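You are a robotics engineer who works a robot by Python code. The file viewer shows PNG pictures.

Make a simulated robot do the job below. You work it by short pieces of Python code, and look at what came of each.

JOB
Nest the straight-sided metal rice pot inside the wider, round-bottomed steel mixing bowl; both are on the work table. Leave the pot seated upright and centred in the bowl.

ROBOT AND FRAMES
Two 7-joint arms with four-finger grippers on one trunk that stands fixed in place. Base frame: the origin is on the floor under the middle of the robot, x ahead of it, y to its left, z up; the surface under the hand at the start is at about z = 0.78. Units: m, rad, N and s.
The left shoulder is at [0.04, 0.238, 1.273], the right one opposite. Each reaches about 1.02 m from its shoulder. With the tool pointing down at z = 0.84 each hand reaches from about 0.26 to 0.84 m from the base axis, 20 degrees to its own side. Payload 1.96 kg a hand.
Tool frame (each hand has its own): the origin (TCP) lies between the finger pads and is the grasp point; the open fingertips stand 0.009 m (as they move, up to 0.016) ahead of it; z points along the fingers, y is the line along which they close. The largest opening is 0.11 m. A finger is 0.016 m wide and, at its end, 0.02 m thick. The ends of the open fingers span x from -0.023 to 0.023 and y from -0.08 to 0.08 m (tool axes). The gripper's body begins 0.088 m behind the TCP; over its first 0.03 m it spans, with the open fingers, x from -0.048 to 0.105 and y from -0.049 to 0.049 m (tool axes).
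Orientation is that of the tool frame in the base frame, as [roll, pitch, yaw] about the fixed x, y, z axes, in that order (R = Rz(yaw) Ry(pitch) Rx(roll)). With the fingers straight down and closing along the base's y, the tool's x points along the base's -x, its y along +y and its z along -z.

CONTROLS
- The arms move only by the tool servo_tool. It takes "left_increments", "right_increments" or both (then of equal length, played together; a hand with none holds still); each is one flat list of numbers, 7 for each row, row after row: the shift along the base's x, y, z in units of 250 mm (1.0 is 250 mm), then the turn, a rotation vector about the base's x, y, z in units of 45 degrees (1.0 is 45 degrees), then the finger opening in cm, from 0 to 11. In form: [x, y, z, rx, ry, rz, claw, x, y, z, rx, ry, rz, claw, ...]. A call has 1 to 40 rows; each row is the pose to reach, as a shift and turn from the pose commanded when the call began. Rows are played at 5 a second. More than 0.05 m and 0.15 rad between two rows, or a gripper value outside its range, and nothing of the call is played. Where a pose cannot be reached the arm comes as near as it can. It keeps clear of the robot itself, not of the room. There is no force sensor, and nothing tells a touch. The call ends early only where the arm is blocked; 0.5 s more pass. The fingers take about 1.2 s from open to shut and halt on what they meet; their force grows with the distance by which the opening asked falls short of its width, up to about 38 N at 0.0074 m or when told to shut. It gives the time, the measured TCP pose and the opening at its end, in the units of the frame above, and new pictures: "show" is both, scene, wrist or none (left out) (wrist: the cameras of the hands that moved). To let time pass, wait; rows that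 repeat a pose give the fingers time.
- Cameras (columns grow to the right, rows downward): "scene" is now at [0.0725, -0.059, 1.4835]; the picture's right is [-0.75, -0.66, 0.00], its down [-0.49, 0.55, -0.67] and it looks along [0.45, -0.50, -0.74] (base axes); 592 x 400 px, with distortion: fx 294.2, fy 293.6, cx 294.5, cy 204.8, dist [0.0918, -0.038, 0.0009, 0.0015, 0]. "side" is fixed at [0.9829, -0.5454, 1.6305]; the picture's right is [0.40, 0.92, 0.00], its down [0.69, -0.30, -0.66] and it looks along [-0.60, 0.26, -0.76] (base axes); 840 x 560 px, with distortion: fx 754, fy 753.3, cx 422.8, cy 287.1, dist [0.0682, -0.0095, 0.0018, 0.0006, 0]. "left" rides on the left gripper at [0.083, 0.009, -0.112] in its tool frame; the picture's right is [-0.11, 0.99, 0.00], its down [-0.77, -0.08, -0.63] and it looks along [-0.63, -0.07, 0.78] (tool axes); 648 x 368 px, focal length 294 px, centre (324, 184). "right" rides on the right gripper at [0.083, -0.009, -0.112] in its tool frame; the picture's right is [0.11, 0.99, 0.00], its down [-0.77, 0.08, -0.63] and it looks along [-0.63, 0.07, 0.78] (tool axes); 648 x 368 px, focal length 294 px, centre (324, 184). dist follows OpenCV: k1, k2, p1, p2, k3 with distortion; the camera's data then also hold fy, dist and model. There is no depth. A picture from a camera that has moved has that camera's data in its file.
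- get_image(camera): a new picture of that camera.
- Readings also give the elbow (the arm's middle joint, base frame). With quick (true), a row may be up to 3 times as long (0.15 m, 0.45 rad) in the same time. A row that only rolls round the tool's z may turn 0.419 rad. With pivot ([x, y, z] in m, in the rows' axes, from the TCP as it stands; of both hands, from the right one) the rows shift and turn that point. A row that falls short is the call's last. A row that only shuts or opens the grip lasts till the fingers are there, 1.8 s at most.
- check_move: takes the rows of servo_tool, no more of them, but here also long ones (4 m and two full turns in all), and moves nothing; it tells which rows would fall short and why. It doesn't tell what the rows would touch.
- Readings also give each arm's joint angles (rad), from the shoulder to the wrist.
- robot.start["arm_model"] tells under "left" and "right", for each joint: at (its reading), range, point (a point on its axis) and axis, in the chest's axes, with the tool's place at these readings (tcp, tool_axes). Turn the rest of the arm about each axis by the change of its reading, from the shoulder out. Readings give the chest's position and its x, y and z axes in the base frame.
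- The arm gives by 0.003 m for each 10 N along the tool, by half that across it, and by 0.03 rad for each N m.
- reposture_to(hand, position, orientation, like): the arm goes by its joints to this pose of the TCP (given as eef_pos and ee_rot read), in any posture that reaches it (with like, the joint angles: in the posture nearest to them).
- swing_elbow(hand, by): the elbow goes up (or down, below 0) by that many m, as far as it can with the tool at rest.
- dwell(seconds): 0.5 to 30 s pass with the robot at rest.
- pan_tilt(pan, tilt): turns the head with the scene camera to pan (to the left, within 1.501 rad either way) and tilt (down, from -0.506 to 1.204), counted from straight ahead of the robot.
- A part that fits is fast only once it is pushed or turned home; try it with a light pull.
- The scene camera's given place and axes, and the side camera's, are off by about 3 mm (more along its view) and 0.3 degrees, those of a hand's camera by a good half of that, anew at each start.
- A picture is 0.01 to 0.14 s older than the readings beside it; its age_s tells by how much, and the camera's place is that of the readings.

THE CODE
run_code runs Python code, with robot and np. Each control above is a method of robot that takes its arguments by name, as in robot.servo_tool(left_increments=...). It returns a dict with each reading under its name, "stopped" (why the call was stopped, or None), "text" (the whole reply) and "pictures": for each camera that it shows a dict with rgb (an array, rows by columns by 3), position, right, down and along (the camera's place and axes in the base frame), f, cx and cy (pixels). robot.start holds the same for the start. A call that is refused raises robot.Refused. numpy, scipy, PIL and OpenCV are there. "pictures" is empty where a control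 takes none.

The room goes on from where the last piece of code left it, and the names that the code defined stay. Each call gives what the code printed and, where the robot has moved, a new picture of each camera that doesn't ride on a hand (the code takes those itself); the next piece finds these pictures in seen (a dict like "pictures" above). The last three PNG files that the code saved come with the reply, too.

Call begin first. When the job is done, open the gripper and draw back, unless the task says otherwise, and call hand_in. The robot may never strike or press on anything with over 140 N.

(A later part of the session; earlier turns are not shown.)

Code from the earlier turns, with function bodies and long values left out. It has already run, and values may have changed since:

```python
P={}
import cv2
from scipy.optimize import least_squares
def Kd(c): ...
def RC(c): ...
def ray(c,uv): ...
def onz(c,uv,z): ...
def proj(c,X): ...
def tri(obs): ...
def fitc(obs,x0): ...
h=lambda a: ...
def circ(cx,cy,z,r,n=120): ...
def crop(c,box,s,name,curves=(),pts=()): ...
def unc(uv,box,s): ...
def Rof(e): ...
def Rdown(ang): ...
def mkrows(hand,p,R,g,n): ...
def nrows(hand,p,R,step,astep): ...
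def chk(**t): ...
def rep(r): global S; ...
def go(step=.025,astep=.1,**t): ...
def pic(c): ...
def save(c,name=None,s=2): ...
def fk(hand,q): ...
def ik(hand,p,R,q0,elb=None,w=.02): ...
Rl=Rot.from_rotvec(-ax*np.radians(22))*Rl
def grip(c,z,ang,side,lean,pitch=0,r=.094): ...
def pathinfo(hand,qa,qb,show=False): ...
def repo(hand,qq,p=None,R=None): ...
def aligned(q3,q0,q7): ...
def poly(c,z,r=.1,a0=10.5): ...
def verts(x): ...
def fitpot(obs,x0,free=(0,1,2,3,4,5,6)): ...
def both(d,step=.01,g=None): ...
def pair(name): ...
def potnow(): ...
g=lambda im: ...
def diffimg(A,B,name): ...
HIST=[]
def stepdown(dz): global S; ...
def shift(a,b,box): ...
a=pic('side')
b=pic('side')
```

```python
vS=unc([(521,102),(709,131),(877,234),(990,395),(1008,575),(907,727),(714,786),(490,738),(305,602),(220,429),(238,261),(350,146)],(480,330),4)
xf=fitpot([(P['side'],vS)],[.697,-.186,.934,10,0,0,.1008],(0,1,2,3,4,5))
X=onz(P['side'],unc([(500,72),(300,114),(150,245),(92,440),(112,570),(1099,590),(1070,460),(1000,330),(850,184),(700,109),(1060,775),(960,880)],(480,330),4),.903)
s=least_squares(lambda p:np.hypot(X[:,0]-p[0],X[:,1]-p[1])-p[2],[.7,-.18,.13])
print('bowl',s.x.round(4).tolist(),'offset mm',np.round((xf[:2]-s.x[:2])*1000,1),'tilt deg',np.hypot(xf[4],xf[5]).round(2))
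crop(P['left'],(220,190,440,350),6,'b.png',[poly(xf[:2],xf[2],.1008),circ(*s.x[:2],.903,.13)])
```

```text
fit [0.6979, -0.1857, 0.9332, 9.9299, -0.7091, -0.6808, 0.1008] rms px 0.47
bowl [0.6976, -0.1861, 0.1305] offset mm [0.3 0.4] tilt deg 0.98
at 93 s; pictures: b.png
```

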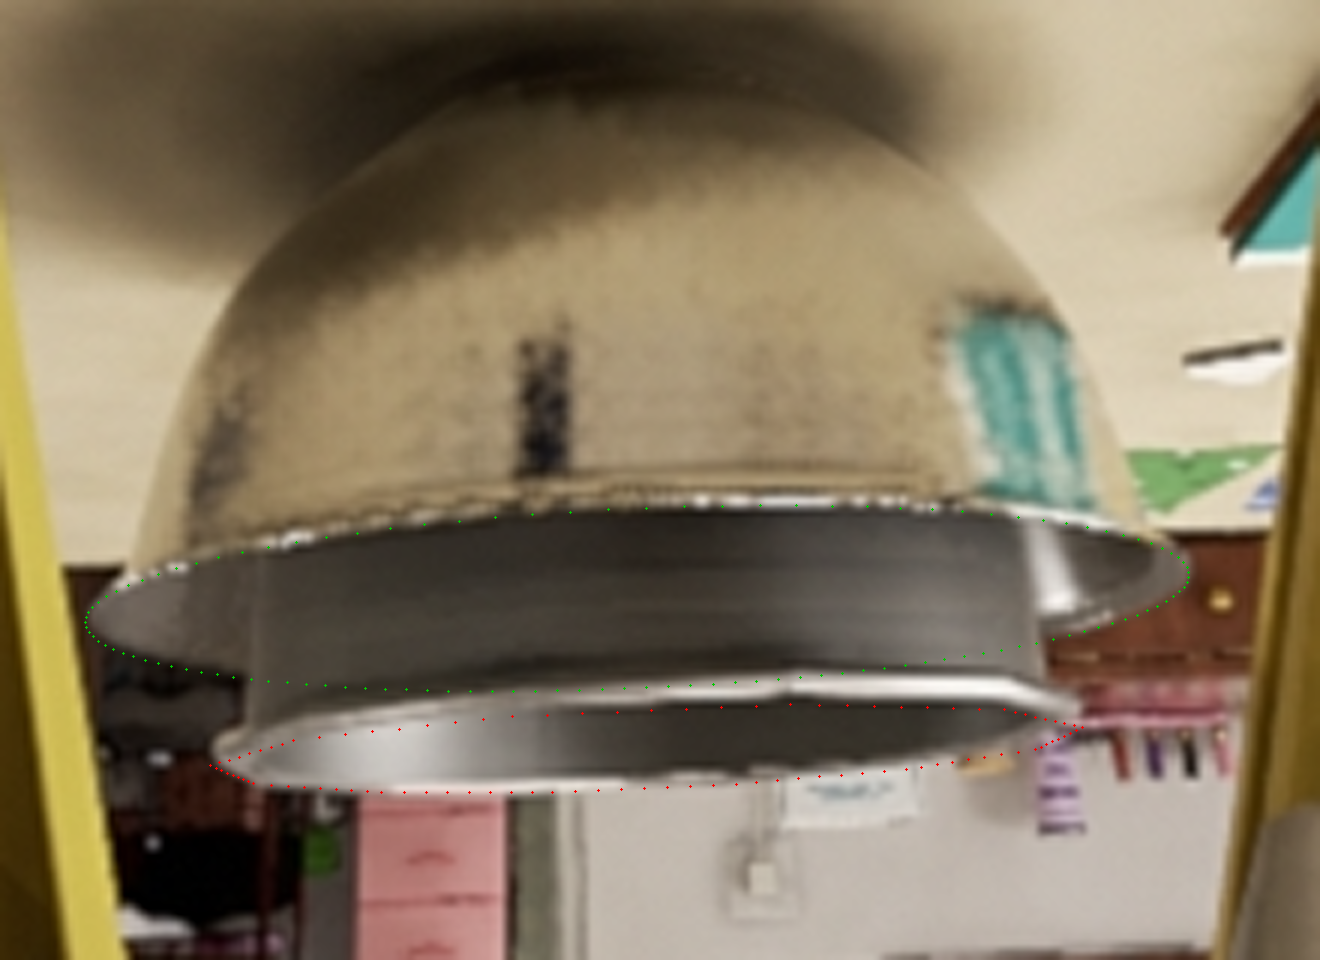

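Request:
hand_in()

```text
Handed in.
```

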